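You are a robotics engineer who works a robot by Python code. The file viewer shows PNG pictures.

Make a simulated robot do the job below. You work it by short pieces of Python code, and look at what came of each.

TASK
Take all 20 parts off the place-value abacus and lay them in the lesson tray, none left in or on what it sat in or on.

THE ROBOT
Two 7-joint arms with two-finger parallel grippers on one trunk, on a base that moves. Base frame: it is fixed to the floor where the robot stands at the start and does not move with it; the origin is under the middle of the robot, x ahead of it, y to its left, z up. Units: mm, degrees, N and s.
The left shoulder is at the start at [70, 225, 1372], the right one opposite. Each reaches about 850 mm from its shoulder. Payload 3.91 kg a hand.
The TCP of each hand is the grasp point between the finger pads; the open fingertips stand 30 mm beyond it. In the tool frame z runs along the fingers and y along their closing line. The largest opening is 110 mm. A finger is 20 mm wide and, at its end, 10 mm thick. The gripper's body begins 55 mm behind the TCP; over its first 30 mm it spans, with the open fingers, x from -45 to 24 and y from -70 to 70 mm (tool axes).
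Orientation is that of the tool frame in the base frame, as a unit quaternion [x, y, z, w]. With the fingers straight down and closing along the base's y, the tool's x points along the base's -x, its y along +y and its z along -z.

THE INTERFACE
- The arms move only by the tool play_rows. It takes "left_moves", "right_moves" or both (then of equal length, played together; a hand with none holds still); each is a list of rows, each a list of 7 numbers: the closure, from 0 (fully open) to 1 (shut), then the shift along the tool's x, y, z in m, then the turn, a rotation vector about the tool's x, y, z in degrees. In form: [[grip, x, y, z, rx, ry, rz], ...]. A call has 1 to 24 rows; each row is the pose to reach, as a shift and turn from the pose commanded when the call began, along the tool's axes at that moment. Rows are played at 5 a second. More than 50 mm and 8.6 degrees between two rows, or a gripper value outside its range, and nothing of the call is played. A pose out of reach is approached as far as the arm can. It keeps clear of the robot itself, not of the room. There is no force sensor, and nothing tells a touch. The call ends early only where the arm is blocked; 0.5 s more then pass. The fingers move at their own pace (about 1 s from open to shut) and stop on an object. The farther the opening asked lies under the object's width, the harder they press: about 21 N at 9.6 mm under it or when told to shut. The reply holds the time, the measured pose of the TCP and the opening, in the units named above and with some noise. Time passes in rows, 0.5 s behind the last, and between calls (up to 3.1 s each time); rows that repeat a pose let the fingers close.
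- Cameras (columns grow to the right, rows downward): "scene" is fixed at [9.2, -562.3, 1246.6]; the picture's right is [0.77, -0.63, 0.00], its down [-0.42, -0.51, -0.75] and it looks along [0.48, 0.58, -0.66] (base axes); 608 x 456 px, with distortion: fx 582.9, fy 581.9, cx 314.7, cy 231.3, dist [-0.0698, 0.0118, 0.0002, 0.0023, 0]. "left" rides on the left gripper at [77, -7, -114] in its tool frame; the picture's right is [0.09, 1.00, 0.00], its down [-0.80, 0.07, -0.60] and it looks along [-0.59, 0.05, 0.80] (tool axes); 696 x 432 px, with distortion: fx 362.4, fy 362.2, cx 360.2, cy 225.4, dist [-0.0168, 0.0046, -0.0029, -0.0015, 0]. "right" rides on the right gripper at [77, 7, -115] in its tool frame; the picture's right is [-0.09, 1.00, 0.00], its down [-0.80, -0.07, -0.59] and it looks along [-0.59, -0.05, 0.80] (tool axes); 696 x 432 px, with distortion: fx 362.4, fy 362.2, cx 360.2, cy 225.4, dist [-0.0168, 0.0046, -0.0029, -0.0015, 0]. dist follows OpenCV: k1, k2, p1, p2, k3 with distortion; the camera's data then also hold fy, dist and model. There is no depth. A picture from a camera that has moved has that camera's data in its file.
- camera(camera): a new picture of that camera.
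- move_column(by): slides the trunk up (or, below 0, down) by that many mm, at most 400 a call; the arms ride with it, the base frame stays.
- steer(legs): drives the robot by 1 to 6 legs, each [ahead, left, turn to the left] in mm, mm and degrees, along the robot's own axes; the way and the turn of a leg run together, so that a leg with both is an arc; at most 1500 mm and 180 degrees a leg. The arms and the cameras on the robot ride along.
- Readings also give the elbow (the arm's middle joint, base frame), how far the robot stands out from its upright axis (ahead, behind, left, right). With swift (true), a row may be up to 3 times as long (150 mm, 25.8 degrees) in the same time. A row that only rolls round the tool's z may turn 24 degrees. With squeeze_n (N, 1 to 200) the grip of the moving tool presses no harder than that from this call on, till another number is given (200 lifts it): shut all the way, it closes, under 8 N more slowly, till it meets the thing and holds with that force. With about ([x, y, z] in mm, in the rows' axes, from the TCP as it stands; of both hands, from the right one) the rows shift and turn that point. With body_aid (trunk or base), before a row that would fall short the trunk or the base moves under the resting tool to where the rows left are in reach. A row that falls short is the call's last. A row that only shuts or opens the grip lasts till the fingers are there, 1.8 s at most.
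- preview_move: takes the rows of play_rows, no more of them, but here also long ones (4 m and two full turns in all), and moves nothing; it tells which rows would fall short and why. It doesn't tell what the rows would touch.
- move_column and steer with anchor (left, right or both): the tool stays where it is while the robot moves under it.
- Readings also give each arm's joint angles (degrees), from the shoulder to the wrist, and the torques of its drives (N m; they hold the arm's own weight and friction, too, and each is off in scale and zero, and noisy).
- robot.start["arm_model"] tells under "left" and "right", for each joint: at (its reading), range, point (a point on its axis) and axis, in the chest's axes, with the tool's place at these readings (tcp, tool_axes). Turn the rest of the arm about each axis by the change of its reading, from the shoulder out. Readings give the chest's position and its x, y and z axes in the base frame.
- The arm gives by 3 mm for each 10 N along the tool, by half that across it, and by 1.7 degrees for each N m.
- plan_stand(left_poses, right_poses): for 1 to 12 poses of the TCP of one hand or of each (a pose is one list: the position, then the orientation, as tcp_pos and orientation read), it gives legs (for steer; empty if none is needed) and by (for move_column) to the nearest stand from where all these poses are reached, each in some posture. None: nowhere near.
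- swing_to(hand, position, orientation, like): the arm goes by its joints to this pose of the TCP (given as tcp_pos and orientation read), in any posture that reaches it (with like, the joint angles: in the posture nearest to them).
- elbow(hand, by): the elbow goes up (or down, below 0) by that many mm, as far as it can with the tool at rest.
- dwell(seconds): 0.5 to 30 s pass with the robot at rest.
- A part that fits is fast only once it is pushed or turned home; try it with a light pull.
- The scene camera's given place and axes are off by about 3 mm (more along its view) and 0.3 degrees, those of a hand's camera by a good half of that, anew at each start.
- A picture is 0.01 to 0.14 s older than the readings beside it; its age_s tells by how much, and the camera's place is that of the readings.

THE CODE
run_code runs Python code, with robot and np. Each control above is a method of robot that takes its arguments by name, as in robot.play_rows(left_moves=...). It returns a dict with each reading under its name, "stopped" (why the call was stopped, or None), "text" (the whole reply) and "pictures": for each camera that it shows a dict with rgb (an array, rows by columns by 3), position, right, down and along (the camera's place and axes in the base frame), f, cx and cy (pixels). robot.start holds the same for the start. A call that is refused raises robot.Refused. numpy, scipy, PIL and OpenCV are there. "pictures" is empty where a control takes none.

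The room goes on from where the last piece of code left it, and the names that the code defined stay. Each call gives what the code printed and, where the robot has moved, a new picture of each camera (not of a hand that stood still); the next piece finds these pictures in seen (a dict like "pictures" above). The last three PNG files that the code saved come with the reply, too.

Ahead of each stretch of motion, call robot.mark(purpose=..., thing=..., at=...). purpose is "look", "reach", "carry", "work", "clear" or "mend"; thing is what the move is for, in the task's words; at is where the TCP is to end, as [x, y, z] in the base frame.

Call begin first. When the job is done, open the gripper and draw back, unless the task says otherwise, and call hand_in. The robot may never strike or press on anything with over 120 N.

Request:
begin()

```text
The code runs in /workdir/runs/start0.
time_s: 0.0
left_tcp_pos: [356.4, 90.8, 849.6]
left_orientation: [0.003, 1.0, -0.006, -0.003]
left_gripper_width: 109.9
left_joint angles: [-6.7, 0.9, -22.0, 92.3, 4.9, -87.2, 16.8]
left_joint torques: [6.66, -3.2, -0.54, 8.88, -0.1, -0.02, -0.05]
left_elbow: [53.4, 224.1, 1070.9]
right_tcp_pos: [375.4, -231.8, 900.9]
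right_orientation: [0.0, 1.0, 0.001, 0.001]
right_gripper_width: 110.0
right_joint angles: [-8.7, 0.2, 0.4, 102.5, 2.7, -95.3, -3.0]
right_joint torques: [7.26, -1.44, -0.07, 8.5, -0.04, 0.1, 0.04]
right_elbow: [46.7, -227.3, 1069.3]
trunk travel left (down, up): [-867.0, 73.0]
robot x, y, heading: [-0.2, 1.2, 0.1]
stands out: [420.0, 272.0, 285.0, 302.0]
chest position: [-37.8, -1.4, 1375.5]
chest axes: [[0.9996, 0.0, 0.0275], [0.0, 1.0, 0.0004], [-0.0275, -0.0004, 0.9996]]
at 0 s; pictures: scene, right, left
```

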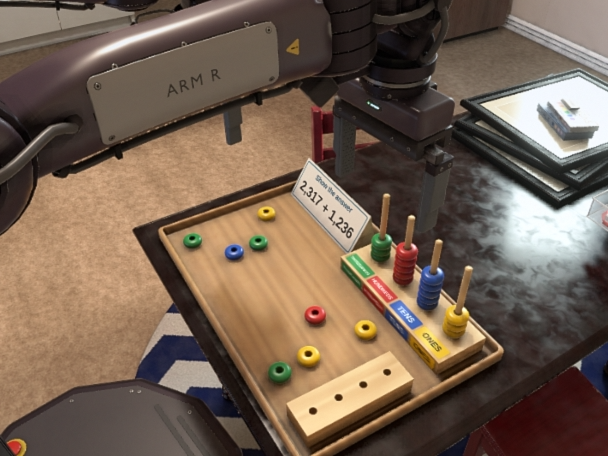

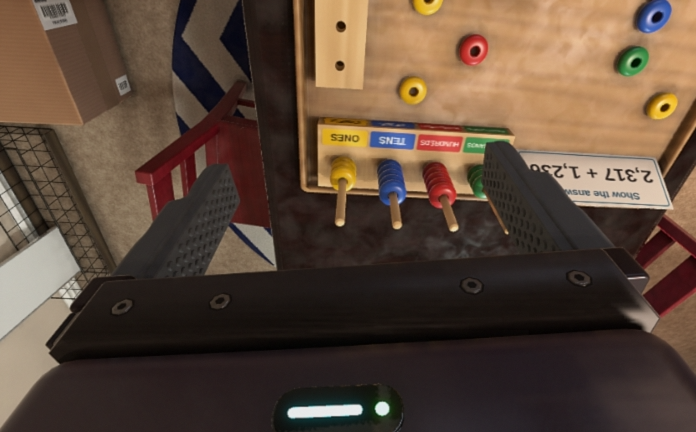

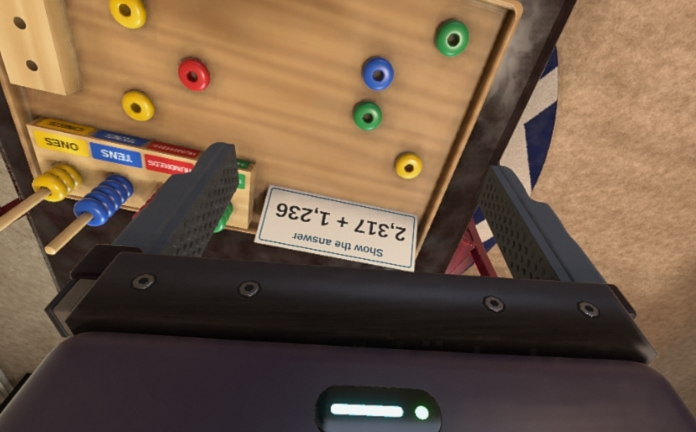

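```python
from PIL import Image
import json, cv2
print(robot.start.keys())
for k,v in robot.start['pictures'].items():
    print(k, {kk:(vv if kk!='rgb' else vv.shape) for kk,vv in v.items()})
print(robot.start['arm_model'])
print(robot.start['text'])
def crop(p, box, s, name):
    im=Image.fromarray(p['rgb'] if isinstance(p,dict) else p).crop(box)
    im=im.resize((int(im.width*s),int(im.height*s)),Image.BICUBIC); im.save(name)
P0=robot.start['pictures']
crop(P0['scene'],(330,180,510,390),5,'a.png')
crop(P0['right'],(290,100,530,250),5,'b.png')
crop(P0['left'],(0,100,280,270),4,'c.png')
```

```text
dict_keys(['stopped', 'text', 'time_s', 'left_tcp_pos', 'left_orientation', 'left_gripper_width', 'left_joint angles', 'left_joint torques', 'left_elbow', 'right_tcp_pos', 'right_orientation', 'right_gripper_width', 'right_joint angles', 'right_joint torques', 'right_elbow', 'trunk travel left (down, up)', 'robot x, y, heading', 'stands out', 'chest position', 'chest axes', 'pictures', 'arm_model'])
scene {'position': array([   9.2, -562.3, 1246.6]), 'right': array([ 0.7728, -0.6346,  0.    ]), 'down': array([-0.4173, -0.5082, -0.7534]), 'along': array([ 0.4781,  0.5823, -0.6575]), 'f': 582.9, 'cx': 314.7, 'cy': 231.3, 'fy': 581.9, 'dist': array([-0.0698,  0.0118,  0.0002,  0.0023,  0.    ]), 'model': 'radial', 'age_s': 0.018, 'rgb': (456, 608, 3)}
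right {'position': array([ 299.2, -225.6, 1014.4]), 'right': array([0.0873, 0.9962, 0.    ]), 'down': array([ 0.8005, -0.0702,  0.5952]), 'along': array([ 0.5929, -0.052 , -0.8035]), 'f': 362.4, 'cx': 360.2, 'cy': 225.4, 'fy': 362.2, 'dist': array([-0.0168,  0.0046, -0.0029, -0.0015,  0.    ]), 'model': 'radial', 'age_s': 0.036, 'rgb': (432, 696, 3)}
left {'position': array([280.8,  84.6, 964.9]), 'right': array([-0.0828,  0.9964, -0.0122]), 'down': array([0.8051, 0.0742, 0.5886]), 'along': array([ 0.5874,  0.039 , -0.8083]), 'f': 362.4, 'cx': 360.2, 'cy': 225.4, 'fy': 362.2, 'dist': array([-0.0168,  0.0046, -0.0029, -0.0015,  0.    ]), 'model': 'radial', 'age_s': 0.028, 'rgb': (432, 696, 3)}
{'left': {'at': [-6.69, 0.93, -22.05, 92.32, 4.88, -87.18, 16.83], 'range': [[-66.0, 170.0], [-23.0, 147.0], [-147.0, 147.0], [2.0, 144.0], [-84.0, 84.0], [-115.0, 115.0], [-172.0, 172.0]], 'point': [[107.6, 155.5, -6.3], [107.6, 225.5, -6.4], [94.7, 227.0, -95.4], [82.8, 222.8, -306.0], [343.3, 115.7, -354.1], [414.5, 93.5, -361.7], [411.3, 92.8, -416.6]], 'axis': [[0.0, -1.0, 0.0004], [0.9896, 0.0, -0.1437], [0.1437, -0.0159, 0.9895], [-0.3737, -0.9267, 0.0394], [0.1065, -0.0007, 0.9943], [-0.294, -0.9553, 0.0309], [0.0597, 0.0139, 0.9981]], 'slides': [False, False, False, False, False, False, False], 'tcp': [403.2, 90.9, -551.4], 'tool_axes': [[-0.9982, 0.006, 0.0596], [0.0051, 0.9999, -0.0142], [-0.0597, -0.0139, -0.9981]]}, 'right': {'at': [-8.65, 0.22, 0.36, 102.47, 2.66, -95.33, -2.96], 'range': [[-66.0, 170.0], [-23.0, 147.0], [-147.0, 147.0], [2.0, 144.0], [-84.0, 84.0], [-115.0, 115.0], [-172.0, 172.0]], 'point': [[107.6, -154.5, -6.2], [107.6, -224.5, -6.2], [91.6, -224.8, -94.8], [74.0, -225.9, -305.0], [359.6, -227.5, -313.8], [434.4, -231.4, -310.9], [431.5, -231.4, -365.8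]], 'axis': [[0.0, -1.0, 0.0004], [-0.9841, 0.0001, 0.1776], [-0.1776, -0.0043, -0.9841], [-0.0055, -1.0, 0.0053], [0.0391, -0.0055, -0.9992], [-0.0518, -0.9987, 0.0035], [-0.0537, -0.0007, -0.9986]], 'slides': [False, False, False, False, False, False, False], 'tcp': [424.2, -231.5, -500.6], 'tool_axes': [[-0.9986, 0.0002, 0.0537], [0.0002, 1.0, -0.0007], [-0.0537, -0.0007, -0.9986]]}}
time_s: 0.0
left_tcp_pos: [356.4, 90.8, 849.6]
left_orientation: [0.003, 1.0, -0.006, -0.003]
left_gripper_width: 109.9
left_joint angles: [-6.7, 0.9, -22.0, 92.3, 4.9, -87.2, 16.8]
left_joint torques: [6.66, -3.2, -0.54, 8.88, -0.1, -0.02, -0.05]
left_elbow: [53.4, 224.1, 1070.9]
right_tcp_pos: [375.4, -231.8, 900.9]
right_orientation: [0.0, 1.0, 0.001, 0.001]
right_gripper_width: 110.0
right_joint angles: [-8.7, 0.2, 0.4, 102.5, 2.7, -95.3, -3.0]
right_joint torques: [7.26, -1.44, -0.07, 8.5, -0.04, 0.1, 0.04]
right_elbow: [46.7, -227.3, 1069.3]
trunk travel left (down, up): [-867.0, 73.0]
robot x, y, heading: [-0.2, 1.2, 0.1]
stands out: [420.0, 272.0, 285.0, 302.0]
chest position: [-37.8, -1.4, 1375.5]
chest axes: [[0.9996, 0.0, 0.0275], [0.0, 1.0, 0.0004], [-0.0275, -0.0004, 0.9996]]
at 0 s; pictures: a.png, b.png, c.png
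```

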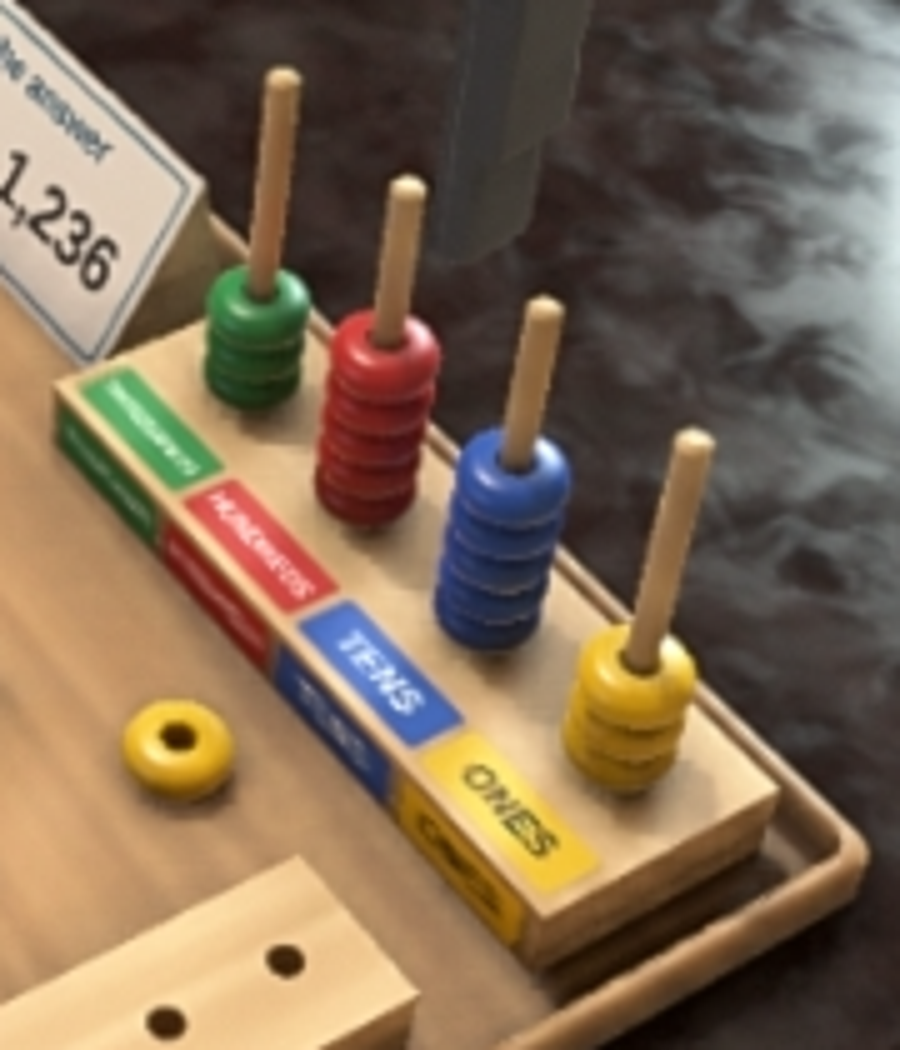

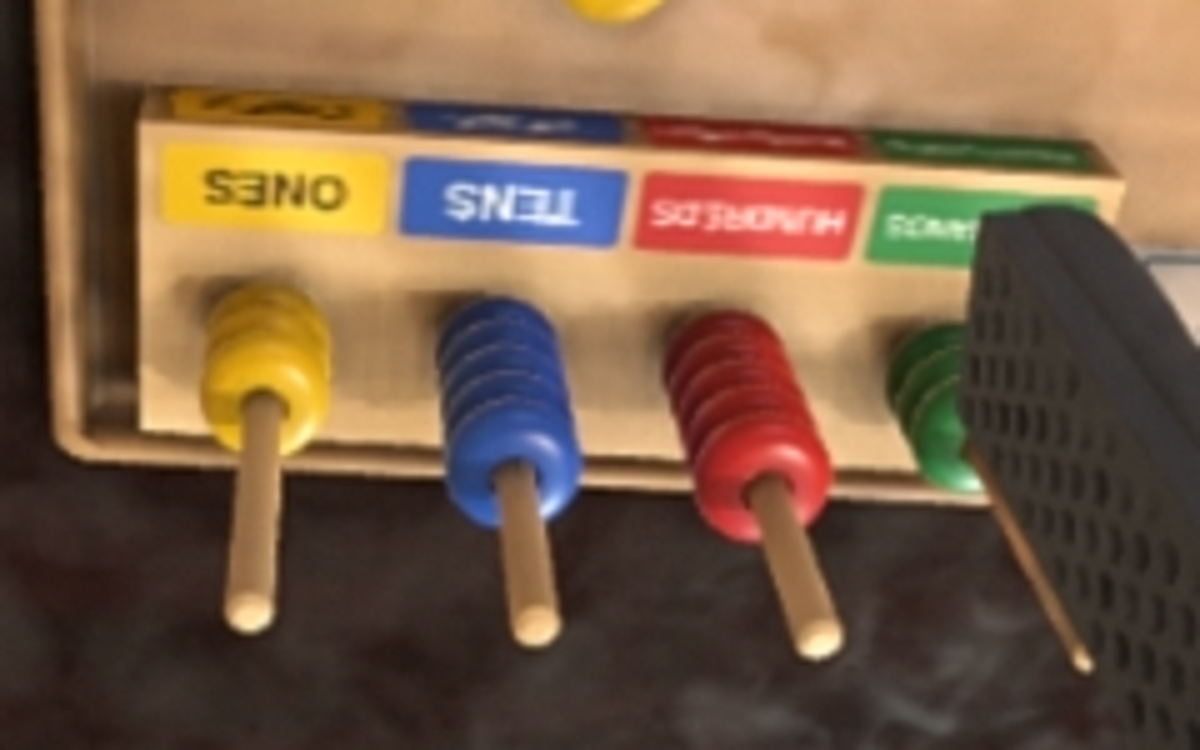

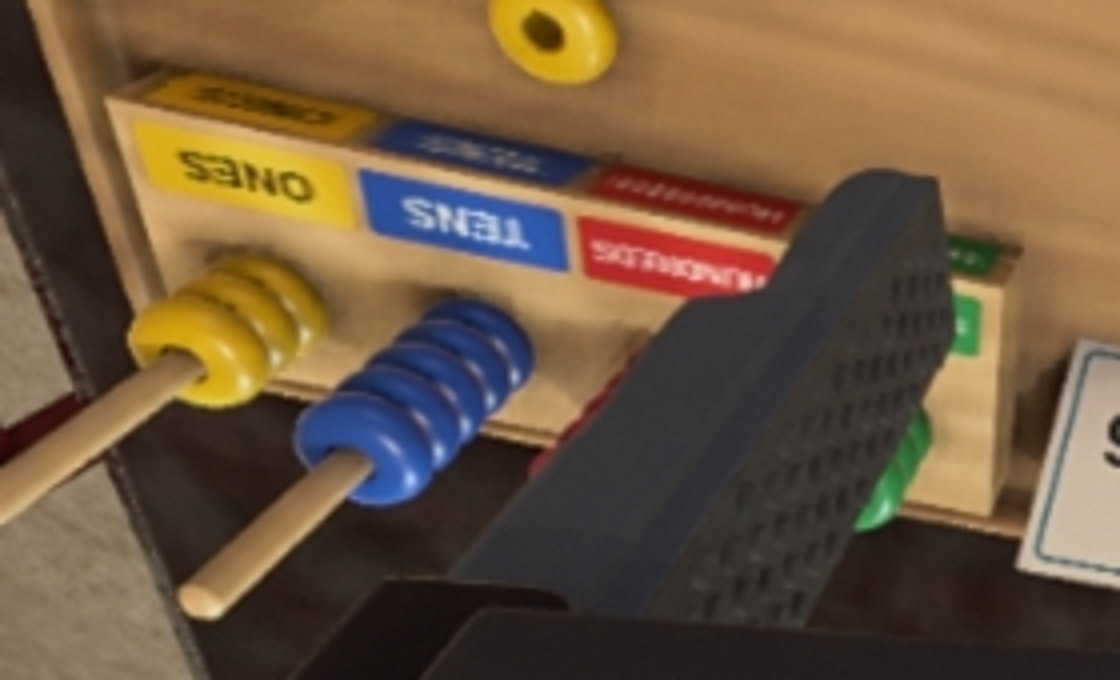

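```python
from scipy.spatial.transform import Rotation as Rot
np.set_printoptions(precision=1,suppress=True)
def Kof(p): return np.array([[p['f'],0,p['cx']],[0,p.get('fy',p['f']),p['cy']],[0,0,1.]])
def Rof(p): return np.array([p['right'],p['down'],p['along']],float)
def ray(p,uv):
    n=cv2.undistortPoints(np.array([[uv]],float),Kof(p),np.array(p['dist'],float))[0,0]
    d=Rof(p).T@np.array([n[0],n[1],1.]); return np.array(p['position'],float),d/np.linalg.norm(d)
def proj(p,X):
    X=np.atleast_2d(np.array(X,float)); Xc=(X-p['position'])@Rof(p).T
    uv,_=cv2.projectPoints(Xc,np.zeros(3),np.zeros(3),Kof(p),np.array(p['dist'],float)); return uv[:,0]
def onz(p,uv,z):
    o,d=ray(p,uv); return o+d*(z-o[2])/d[2]
def tri(obs):
    A=np.zeros((3,3));b=np.zeros(3);rs=[]
    for p,uv in obs:
        o,d=ray(p,uv);M=np.eye(3)-np.outer(d,d);A+=M;b+=M@o;rs.append((o,M))
    X=np.linalg.solve(A,b); return X,np.array([np.linalg.norm(M@(X-o)) for o,M in rs])
S,R_,L_=P0['scene'],P0['right'],P0['left']
a=lambda x,y:(330+(x+.5)/5-.5,180+(y+.5)/5-.5)
b=lambda x,y:(290+(x+.5)/5-.5,100+(y+.5)/5-.5)
c=lambda x,y:(0+(x+.5)/4-.5,100+(y+.5)/4-.5)
print('rod y',tri([(S,a(694,440)),(R_,b(248,612))]))
print('rod b',tri([(S,a(545,307)),(R_,b(537,626)),(L_,c(202,600))]))
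print('rod r',tri([(S,a(407,186)),(R_,b(820,638))]))
print('rod g',tri([(S,a(283,78)),(R_,b(1090,655))]))
print('bead top y',tri([(S,a(640,660)),(R_,b(264,408)),(L_,c(182,368))]))
print('bead top b',tri([(S,a(518,460)),(R_,b(514,478)),(L_,c(352,468))]))
print('bead top r',tri([(S,a(388,340)),(R_,b(767,490))]))
print('base near-right top',tri([(S,a(540,918)),(R_,b(138,120)),(L_,c(105,97))]))
print('base near-left top',tri([(S,a(55,383)),(R_,b(1125,182)),(L_,c(1003,287))]))
print('base far-right top',tri([(S,a(778,790)),(R_,b(140,430))]))
print('base near-right bot',tri([(S,a(535,972)),(R_,b(147,88)),(L_,c(160,68))]))
for n,o in {'y1':[(S,(365.5,327)),(R_,(413,92)),(L_,(136,107))],'r':[(S,(315,313.5)),(R_,(473,50)),(L_,(193,75))],'b':[(S,(234,250)),(R_,(655,16)),(L_,(378,74))],'g':[(S,(258.5,241)),(R_,(633,62)),(L_,(368,117))],'y2':[(S,(266,212)),(R_,(663,106)),(L_,(408,167))],'g2':[(S,(192,239)),(L_,(453,39))],'y3':[(S,(308.5,354)),(L_,(126,12))]}.items(): print(n,tri(o))
print('hole',tri([(S,(387,373)),(R_,(340,66)),(L_,(32,66))]))
print('hole',tri([(S,(364,385)),(R_,(341,27)),(L_,(20,23))]))
crop(S,(120,140,520,456),3,'a.png')
crop(R_,(250,0,696,280),2.5,'b.png')
crop(L_,(0,0,580,290),2,'c.png')
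```

```text
rod y (array([ 519.5, -266.7,  702.6]), array([2.8, 2.8]))
rod b (array([ 533.2, -203.9,  697.4]), array([2.9, 3.1, 0.8]))
rod r (array([ 536.2, -145.7,  704. ]), array([2.7, 2.7]))
rod g (array([542.9, -88.3, 706.9]), array([3.5, 3.5]))
bead top y (array([ 523.9, -265.8,  609.4]), array([3.8, 3.1, 1.5]))
bead top b (array([ 533.9, -204.5,  636.8]), array([3.4, 2.8, 1.7]))
bead top r (array([ 539.2, -144.9,  640.1]), array([2.9, 2.9]))
base near-right top (array([ 461.8, -291.8,  566.3]), array([4.2, 3.9, 1.2]))
base near-left top (array([501.1, -38.2, 565. ]), array([3.7, 3.4, 0.5]))
base far-right top (array([ 547.5, -306.3,  571. ]), array([3.9, 3.9]))
base near-right bot (array([ 462.3, -293.1,  541.7]), array([3.7, 3.1, 0.8]))
y1 (array([ 438.1, -168.6,  548.5]), array([3.8, 3.7, 0.4]))
r (array([396.9, -96.7, 545.2]), array([3.8, 3.4, 0.8]))
b (array([378.8, 107.7, 545. ]), array([3.2, 2.8, 0.5]))
g (array([427.7, 101.3, 543.3]), array([3.6, 3. , 0.8]))
y2 (array([486. , 158.4, 545.5]), array([3.9, 2.6, 1.7]))
g2 (array([335.7, 182. , 546. ]), array([2.1, 2.1]))
y3 (array([ 338.5, -150.6,  548. ]), array([2.8, 2.8]))
hole (array([ 396.3, -256.3,  564.3]), array([4.3, 3. , 1.4]))
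hole (array([ 356.7, -250.4,  564.3]), array([3.3, 2.6, 0.6]))
at 0 s; pictures: a.png, b.png, c.png
```

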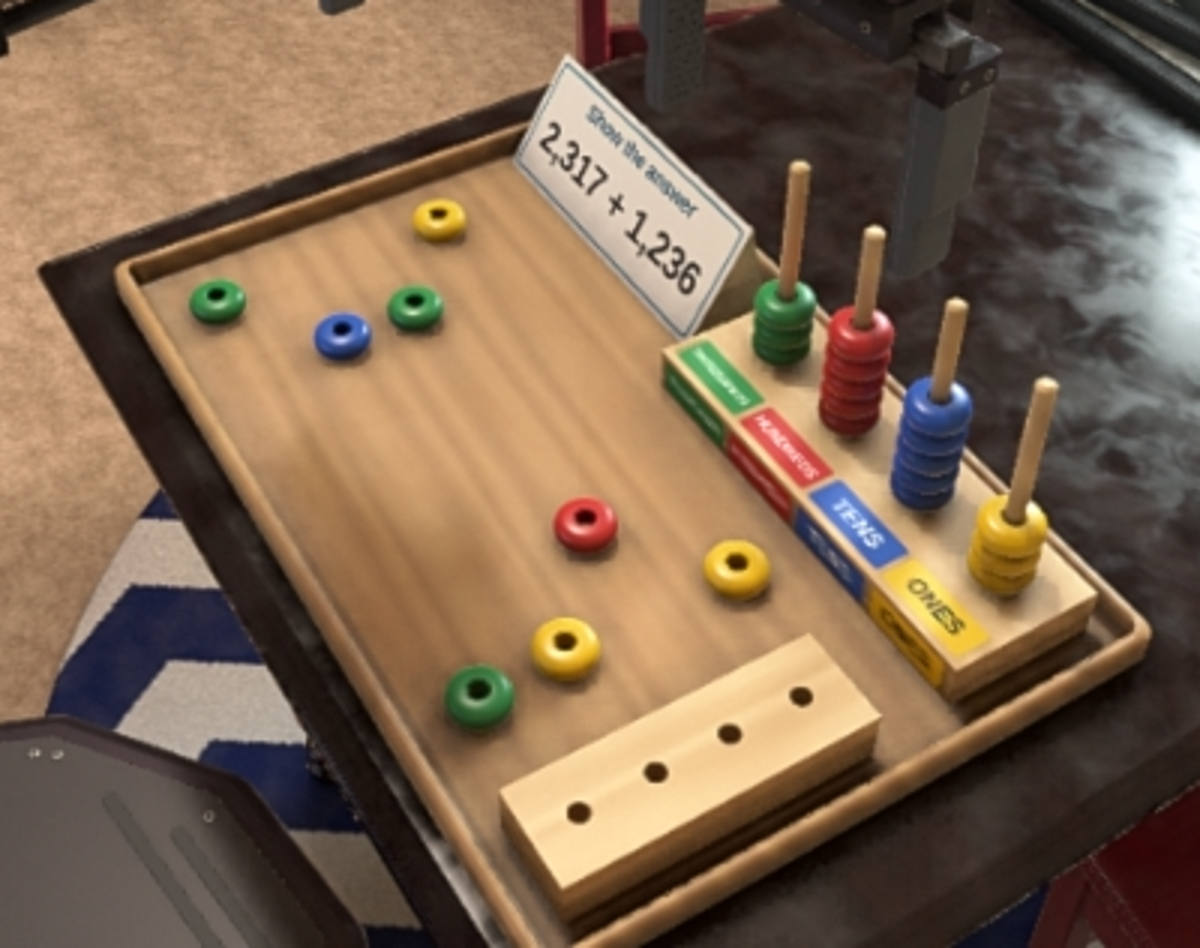

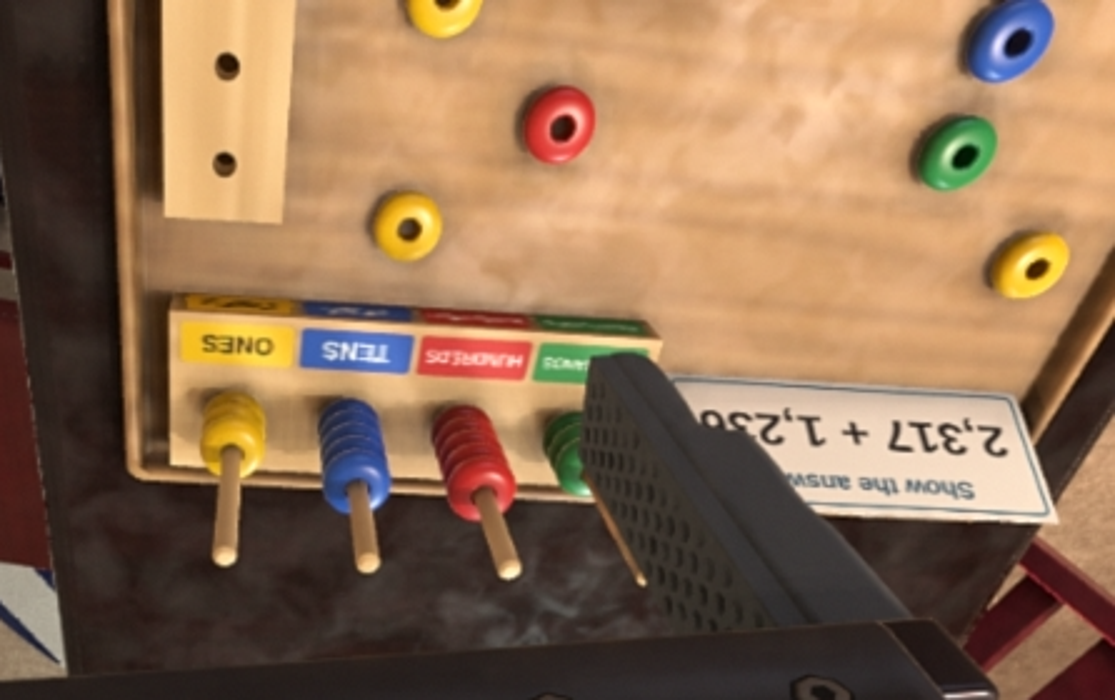

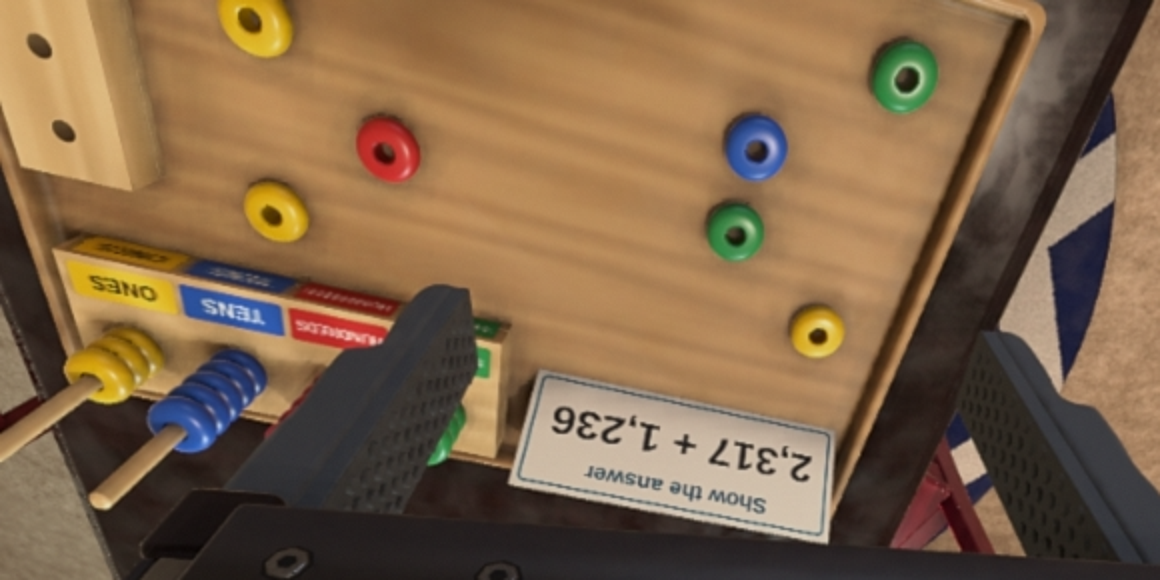

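```python
from scipy.optimize import least_squares
A3=lambda x,y:(120+(x+.5)/3-.5,140+(y+.5)/3-.5)
B3=lambda x,y:(250+(x+.5)/2.5-.5,0+(y+.5)/2.5-.5)
C3=lambda x,y:((x+.5)/2-.5,(y+.5)/2-.5)
obs={
'rody':{'S':a(694,440),'R':b(248,612)},'rodb':{'S':a(545,307),'R':b(537,626),'L':c(202,600)},'rodr':{'S':a(407,186),'R':b(820,638)},
'bnr':{'S':a(540,918),'R':b(138,120),'L':c(105,97)},'bnl':{'S':a(55,383),'R':b(1125,182),'L':c(1003,287)},'bfr':{'S':a(778,790),'R':b(140,430)},
'h1':{'S':A3(801,696),'R':B3(224,164),'L':C3(64,131)},'h2':{'S':A3(729,734),'R':B3(227,66),'L':C3(39,46)},
'blk1':{'S':A3(808,634),'R':B3(281,223),'L':C3(131,190)},'blk2':{'S':A3(881,716),'R':B3(165,216),'L':C3(21,170)},
'y1':{'S':A3(737,562),'R':B3(409,230),'L':C3(271,215)},'r':{'S':A3(585,517),'R':B3(563,128),'L':C3(385,151)},
'b':{'S':A3(342,329),'R':B3(1018,42),'L':C3(757,150)},'g':{'S':A3(415,301),'R':B3(965,157),'L':C3(737,235)},
'y2':{'S':A3(438,213),'R':B3(1037,269),'L':C3(819,335)},'g2':{'S':A3(217,295),'L':C3(907,78)},'y3':{'S':A3(565,641),'L':C3(251,19)},
'c1':{'S':A3(567,55),'R':B3(1058,523),'L':C3(829,542)},'c2':{'S':A3(514,160),'R':B3(1019,396),'L':C3(836,431)},'c3':{'S':A3(754,231),'L':C3(509,485)},'c4':{'S':A3(686,340),'L':C3(539,370)},
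}
cams={'S':S,'R':R_,'L':L_}; sig={'S':(3,.3),'R':(1.5,.17),'L':(1.5,.17)}
def adj(p,x):
    q=dict(p); Rm=Rot.from_rotvec(np.radians(x[3:6])).as_matrix()
    q['position']=p['position']+x[:3]
    for k in('right','down','along'): q[k]=Rm@p[k]
    return q
names=list(obs)
X0=np.array([tri([(cams[k],uv) for k,uv in obs[n].items()])[0] for n in names])
def res(x):
    r=[];cs={k:adj(cams[k],x[6*i:6*i+6]) for i,k in enumerate('SRL')}
    for i,k in enumerate('SRL'): r+=list(x[6*i:6*i+3]/sig[k][0])+list(x[6*i+3:6*i+6]/sig[k][1])
    X=x[18:].reshape(-1,3)
    for n,P in zip(names,X):
        for k,uv in obs[n].items(): r+=list((proj(cs[k],P)[0]-uv)/.5)
    zs=[X[names.index(n),2] for n in('y1','r','b','g','y2','g2','y3')]; r+=list((zs-np.mean(zs))/.5)
    zs=[X[names.index(n),2] for n in('bnr','bnl','bfr')]; r+=list((zs-np.mean(zs))/.5)
    zs=[X[names.index(n),2] for n in('rody','rodb','rodr')]; r+=list((zs-np.mean(zs))/.5)
    return np.array(r)
sol=least_squares(res,np.r_[np.zeros(18),X0.ravel()])
print(sol.cost,np.round(sol.x[:18].reshape(3,6),2).tolist())
XP=dict(zip(names,sol.x[18:].reshape(-1,3)))
for n in names: print(n,XP[n])
xs=sol.x[:6].copy()
S1,R1,L1=[adj(cams[k],sol.x[6*i:6*i+6]) for i,k in enumerate('SRL')]
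crop(R_,(450,120,630,270),6,'a.png');crop(R_,(90,140,270,290),6,'b.png');crop(S,(320,110,460,240),6,'c.png')
```

```text
15.732379349854954 [[1.16, -2.74, -0.25, 0.0, -0.24, 0.05], [-0.33, 1.11, -0.0, 0.11, 0.14, 0.03], [0.04, -0.43, 0.06, -0.03, -0.05, -0.11]]
rody [ 524.6 -266.2  698.2]
rodb [ 533.7 -204.4  698. ]
rodr [ 542.7 -142.8  698.2]
bnr [ 462.5 -292.2  566.8]
bnl [501.2 -39.  566.8]
bfr [ 551.8 -306.1  566.9]
h1 [ 396.2 -256.2  566.7]
h2 [ 356.3 -250.2  567. ]
blk1 [ 424.5 -232.5  567. ]
blk2 [ 417.4 -287.5  567.4]
y1 [ 438.3 -169.2  550.2]
r [397.2 -96.4 550.1]
b [379.  106.5 550. ]
g [426.9  99.9 549.9]
y2 [486.3 157.8 550. ]
g2 [337.4 179.7 550. ]
y3 [ 338.7 -151.8  550. ]
c1 [607.8 178.6 609. ]
c2 [564.5 183.6 541.4]
c3 [577.1 -30.4 610. ]
c4 [533.  -23.1 543. ]
at 0 s; pictures: a.png, b.png, c.png
```

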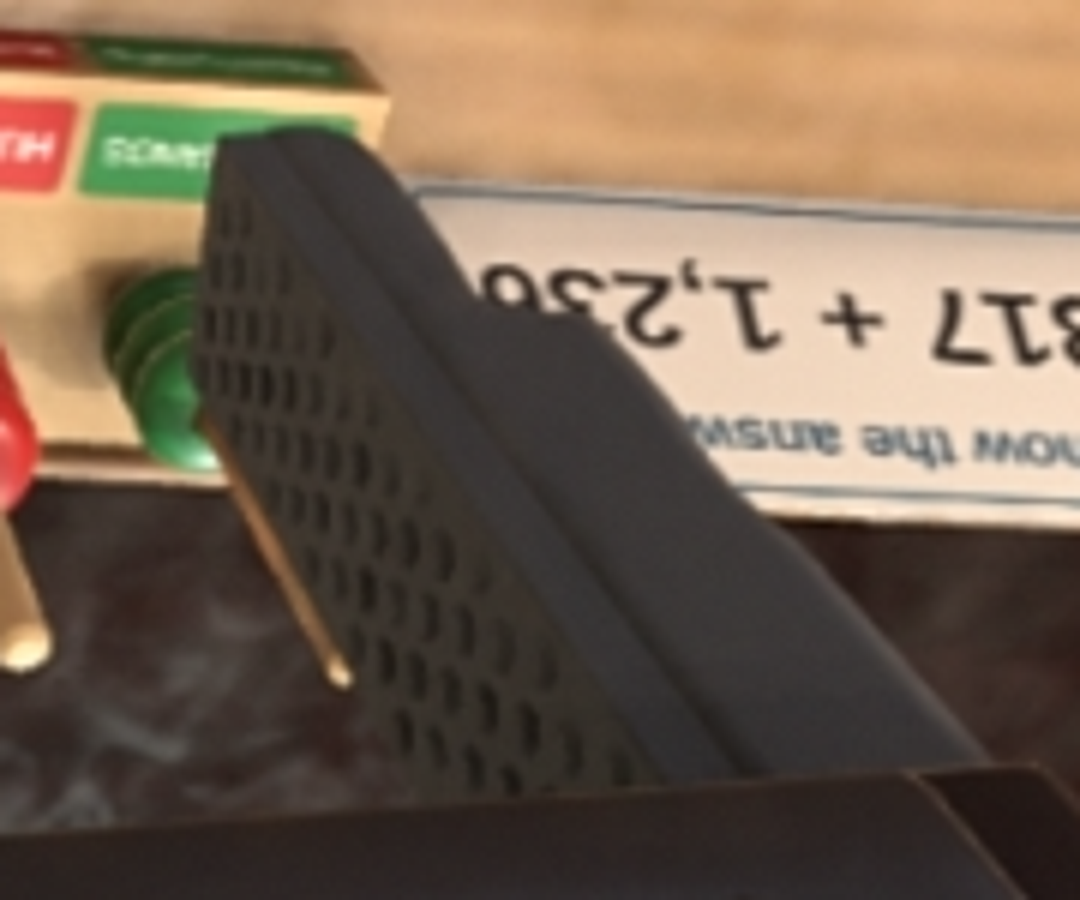

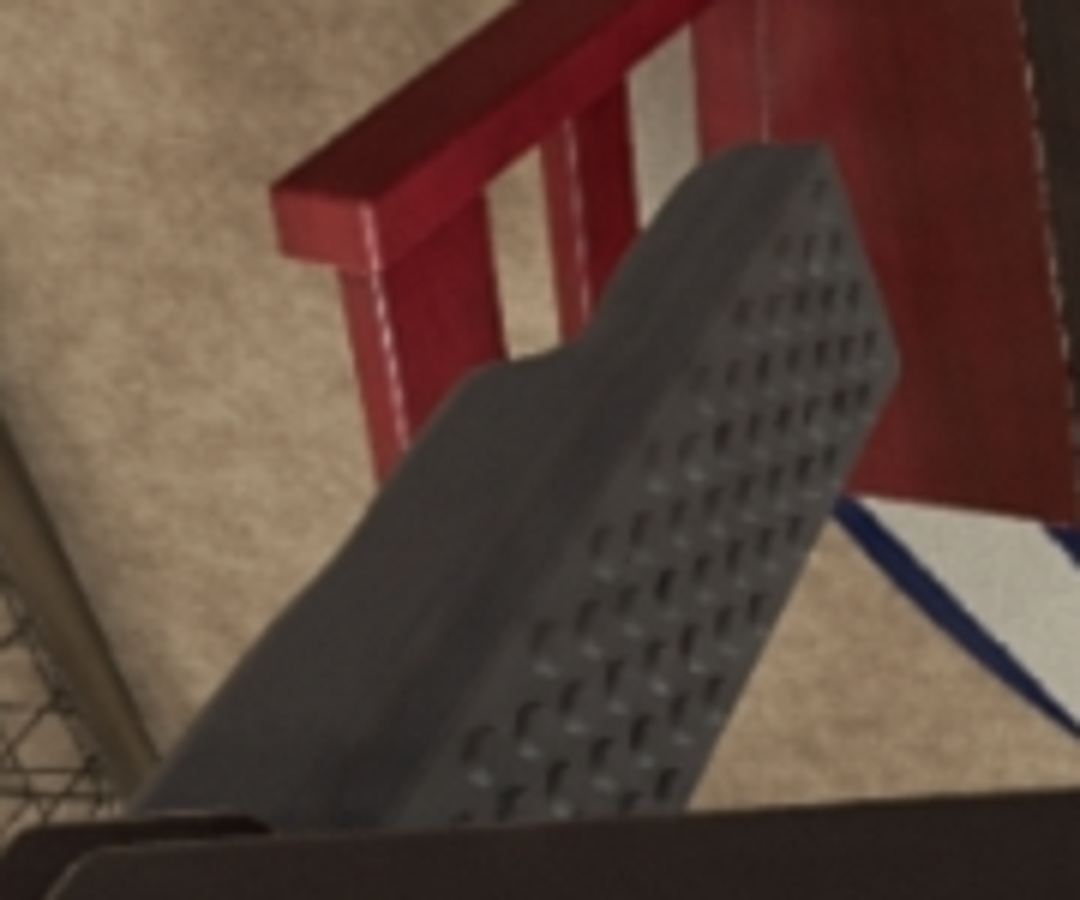

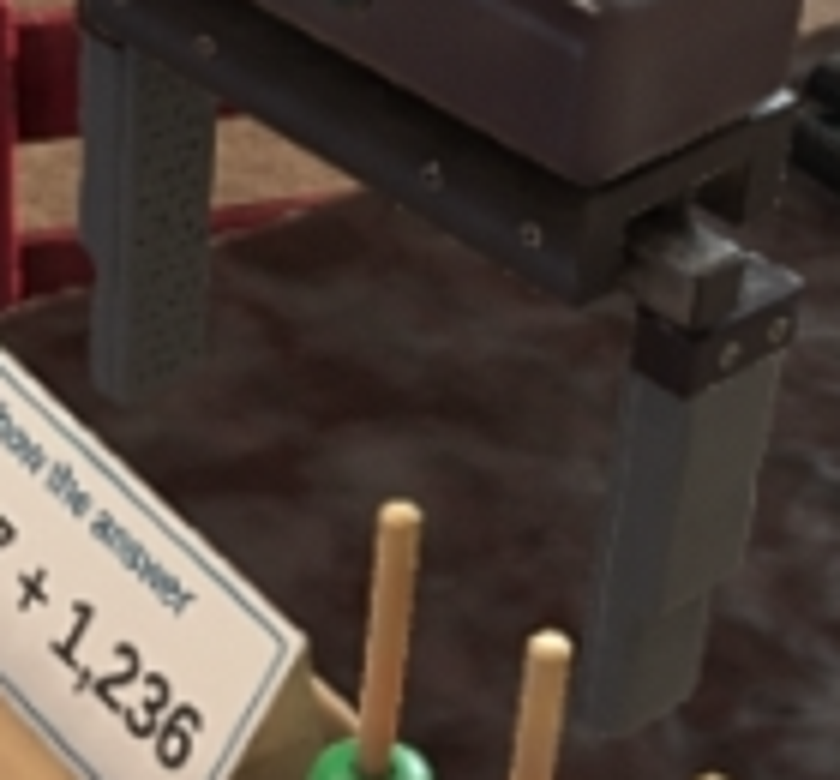

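```python
from PIL import ImageDraw
d=XP['bnl']-XP['bnr']; ang=np.degrees(np.arctan2(d[0],d[1])); d2=XP['rodr']-XP['rody']; print(ang,np.degrees(np.arctan2(d2[0],d2[1])),np.linalg.norm(d),np.linalg.norm(d2)/2)
YAW=-8.6
U=np.array([np.cos(np.radians(YAW)),np.sin(np.radians(YAW)),0]);V=np.array([-U[1],U[0],0]);Z=np.array([0,0,1.])
def W(u,v,z): return U*u+V*v+Z*z
def T(X): return np.array([X@U,X@V,X[2]])
for n in names: print(n,T(XP[n]))
def ortho(p,z,name=None,ur=(260,660),vr=(-290,330),s=2):
    uu,vv=np.meshgrid(np.arange(ur[1],ur[0],-1/s),np.arange(vr[1],vr[0],-1/s),indexing='ij')
    X=uu[...,None]*U+vv[...,None]*V+Z*z
    uv=proj(p,X.reshape(-1,3)).reshape(uu.shape+(2,)).astype(np.float32)
    im=Image.fromarray(cv2.remap(p['rgb'],uv[...,0],uv[...,1],cv2.INTER_CUBIC)); dr=ImageDraw.Draw(im)
    for u in range(300,ur[1],50): dr.line([(0,(ur[1]-u)*s),(im.width,(ur[1]-u)*s)],fill=(255,255,255)); dr.text((2,(ur[1]-u)*s),str(u))
    for v in range(-250,vr[1],50): dr.line([((vr[1]-v)*s,0),((vr[1]-v)*s,im.height)],fill=(255,255,255)); dr.text(((vr[1]-v)*s+2,2),str(v))
    if name: im.save(name)
    return im
ortho(S1,543,'a.png')
def overlay(p,box,s,curves,name):
    im=Image.fromarray(p['rgb']).crop(box); im=im.resize((int(im.width*s),int(im.height*s)),Image.BICUBIC); dr=ImageDraw.Draw(im)
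    for C in curves:
        uv=(proj(p,C)-box[:2]+.5)*s-.5
        dr.line([tuple(x) for x in uv],fill=(0,255,255),width=1)
    im.save(name)
def circ(Cn,r): 
    t=np.linspace(0,2*np.pi,40); return Cn+np.c_[r*np.cos(t),r*np.sin(t),0*t]
ROD={'y':XP['rody'],'b':XP['rodb'],'r':XP['rodr']}; ROD['g']=ROD['r']+(ROD['r']-ROD['y'])/2
NB={'y':3,'b':5,'r':5,'g':3}
cur=[circ(np.r_[ROD[k][:2],567+7+14*i],16.5) for k in ROD for i in (0,NB[k]-1)]+[np.array([np.r_[ROD[k][:2],567],ROD[k]]) for k in ROD]+[circ(XP['y1']-7*Z,16.5)]
overlay(S1,(340,180,500,360),6,cur,'b.png')
overlay(R1,(310,65,520,245),5,cur,'c.png')
def pose(r,h): return np.array(r[h+'_tcp_pos'],float),Rot.from_quat(r[h+'_orientation'])
p,q=pose(robot.start,'right')
for uv,y in(((450+220/6,120+138/6),55),((450+192/6,120+385/6),55),((90+826/6,140+143/6),-55),((90+902/6,140+365/6),-55)):
    o,dd=ray(R_,(uv[0]-.4,uv[1]-.4)); o=q.inv().apply(o-p); dd=q.inv().apply(dd); print(o+dd*(y-o[1])/dd[1])
```

```text
8.691686865988153 8.361703337648756 256.1985855605763 62.357185013200414
rody [ 558.5 -184.7  698.2]
rodb [ 558.2 -122.3  698. ]
rodr [558.  -60.  698.2]
bnr [ 501.  -219.8  566.8]
bnl [501.4  36.4 566.8]
bfr [ 591.4 -220.1  566.9]
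h1 [ 430.  -194.1  566.7]
h2 [ 389.7 -194.1  567. ]
blk1 [ 454.5 -166.4  567. ]
blk2 [ 455.7 -221.9  567.4]
y1 [ 458.6 -101.7  550.2]
r [407.2 -35.9 550.1]
b [358.8 162.  550. ]
g [407.1 162.6 549.9]
y2 [457.2 228.7 550. ]
g2 [306.8 228.1 550. ]
y3 [357.6 -99.5 550. ]
c1 [574.2 267.5 609. ]
c2 [530.7 266.  541.4]
c3 [575.1  56.3 610. ]
c4 [530.4  56.9 543. ]
[ 7.2 55.  33.9]
[-12.9  55.   33.2]
[ 12.2 -55.   22.9]
[ -6.2 -55.   23.1]
at 0 s; pictures: a.png, b.png, c.png
```

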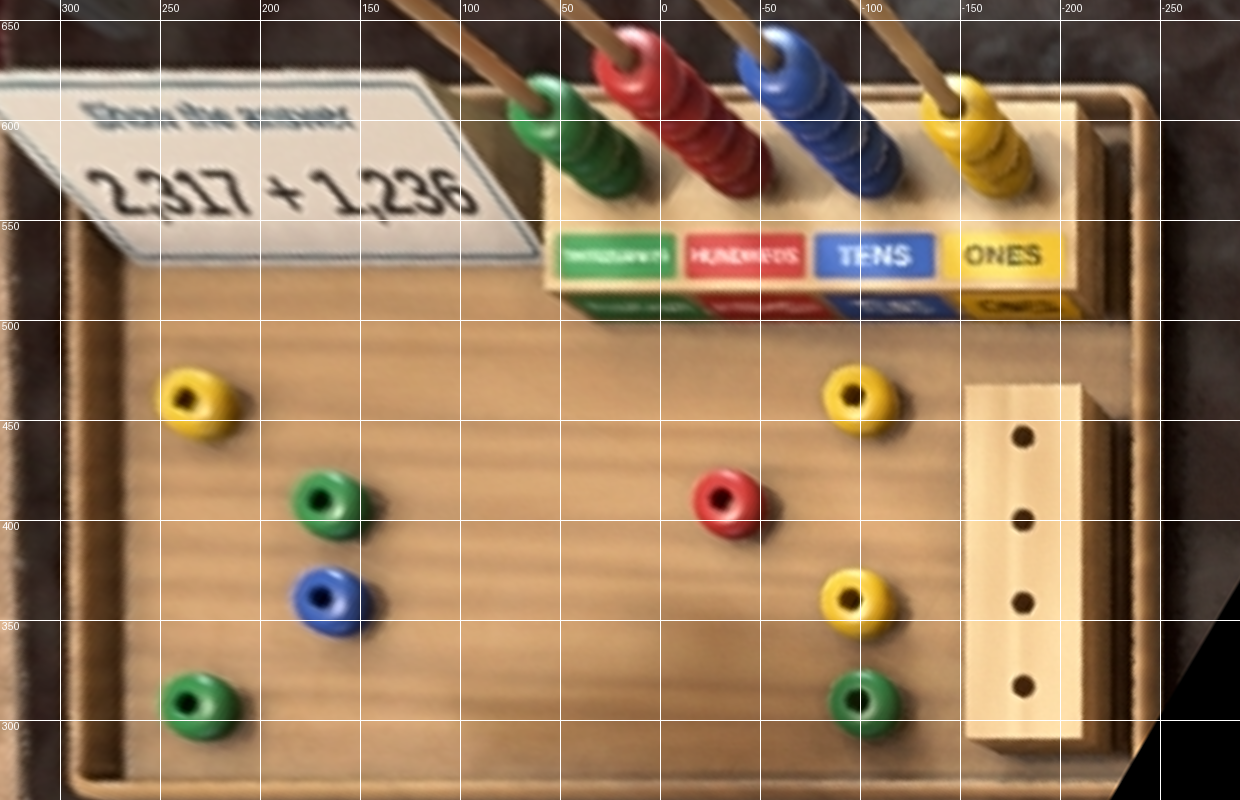

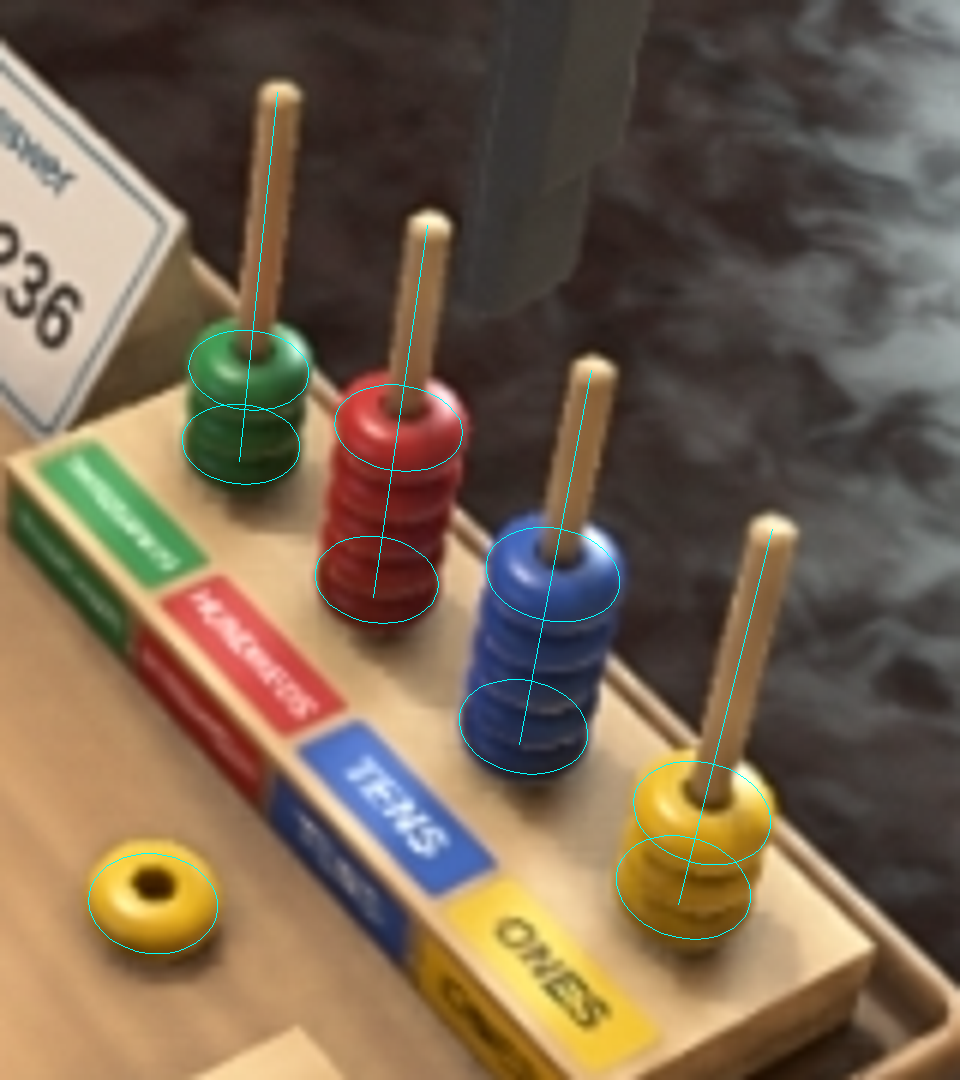

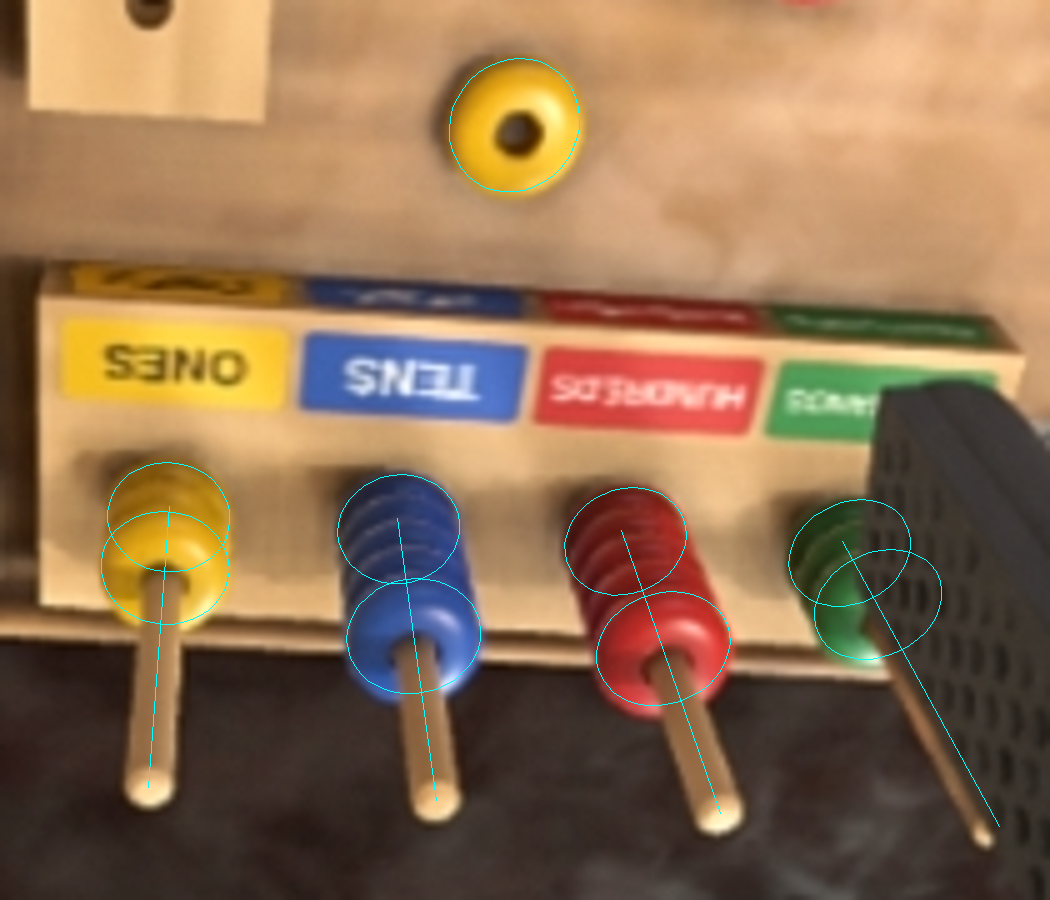

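```python
def blob(p,X,col,rad=24,dbg=None):
    # silhouette of a bead near X, by chroma against its surroundings
    uv=proj(p,X)[0]; dist=(X-p['position'])@p['along']; r=int(rad*p['f']/dist*1.15)+2; s=6
    x0,y0=int(uv[0])-r,int(uv[1])-r
    if x0<0 or y0<0 or x0+2*r>=p['rgb'].shape[1] or y0+2*r>=p['rgb'].shape[0]: return None
    im=cv2.resize(p['rgb'][y0:y0+2*r+1,x0:x0+2*r+1],None,fx=s,fy=s,interpolation=cv2.INTER_CUBIC).astype(float)+3
    ch=im/im.sum(2,keepdims=True); bg=np.median(np.r_[ch[0],ch[-1],ch[:,0],ch[:,-1]],0)
    dd=np.linalg.norm(ch-bg,axis=2); m=(dd>0.45*np.percentile(dd,88)).astype(np.uint8)
    n,lab,st,ce=cv2.connectedComponentsWithStats(m); k=1+np.argmin([np.linalg.norm(ce[i]-r*s)+(1e3 if st[i,4]<300 else 0) for i in range(1,n)])
    h=cv2.convexHull(np.argwhere(lab==k)[:,::-1].astype(np.int32)); M=cv2.moments(h)
    if dbg is not None:
        v=np.clip(im,0,255).astype(np.uint8); cv2.polylines(v,[h],True,(0,255,255),1); dbg.append(cv2.resize(v,(180,180)))
    return np.array([x0+(M['m10']/M['m00']+.5)/s-.5,y0+(M['m01']/M['m00']+.5)/s-.5])
dbg=[]
for n in('y1','r','b','g','y2','g2','y3'):
    o=[(p,blob(p,XP[n]-4*Z,n[0],dbg=dbg)) for p in(S1,R1,L1)]; o=[x for x in o if x[1] is not None]
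    if len(o)>1: X,e=tri(o); print(n,T(X),e)
while len(dbg)%6: dbg.append(dbg[0]*0)
Image.fromarray(np.vstack([np.hstack(dbg[i:i+6]) for i in range(0,len(dbg),6)])).save('a.png')
print('rim corner near-left',[T(x) if i==0 else x for i,x in enumerate(tri([(S1,A3(120,268)),(L1,C3(1038,8))]))])
print('rim corner far-right',[T(x) if i==0 else x for i,x in enumerate(tri([(S1,a(858,848)),(R1,b(68,445))]))])
print('floor corner near-left',[T(x) if i==0 else x for i,x in enumerate(tri([(S1,A3(141,284)),(L1,C3(1016,22))]))])
def Rtool(th,yaw=YAW):
    # th: fingers lean forward from straight down; yaw about the vertical
    return Rot.from_euler('z',yaw,degrees=True)*Rot.from_euler('y',-th,degrees=True)*Rot.from_quat([0,1,0,0])
TH=42; G=np.array([5.7,0,25.7])
def tcp_for(Xg,R,g=None): return Xg-R.apply(G if g is None else g)
print(np.round(Rtool(TH).as_matrix(),2).tolist())
ps=[np.r_[tcp_for(W(*x),Rtool(TH)),Rtool(TH).as_quat()].tolist() for x in[(558,2,574),(558,-185,574),(558,2,720),(505,184,545),(307,165,545),(302,15,545),(408,-101,545)]]
ps+=[np.r_[tcp_for(W(420,127,543),Rtool(-10)),Rtool(-10).as_quat()].tolist(),np.r_[tcp_for(W(558,2,720),Rtool(80)),Rtool(80).as_quat()].tolist()]
print(robot.plan_stand(right_poses=ps)['text'])
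crop(S,(270,40,470,180),5,'b.png')
```

```text
y1 [ 458.4 -102.2  543.6] [0.2 0.2 0.1]
r [407.  -36.7 544.2] [0.1 0.1 0.2]
b [358.6 161.8 545.3] [0.4 0.4]
g [406.7 161.8 545.4] [0.4 0.4 0.5]
y2 [456.3 227.  545.5] [0.5 0.5 0.5]
g2 [306.6 228.2 545.1] [0.5 0.5]
rim corner near-left [array([263. , 277.7, 553.5]), array([0.4, 0.4])]
rim corner far-right [array([ 605.2, -242.6,  554.8]), array([0.1, 0.1])]
floor corner near-left [array([272. , 275. , 538.4]), array([1.3, 1.3])]
[[-0.73, 0.15, 0.66], [0.11, 0.99, -0.1], [-0.67, 0.0, -0.74]]
legs: [[0.0, 150.0, 0.0]]
by: -300.0
at 0 s; pictures: scene, a.png, b.png
```

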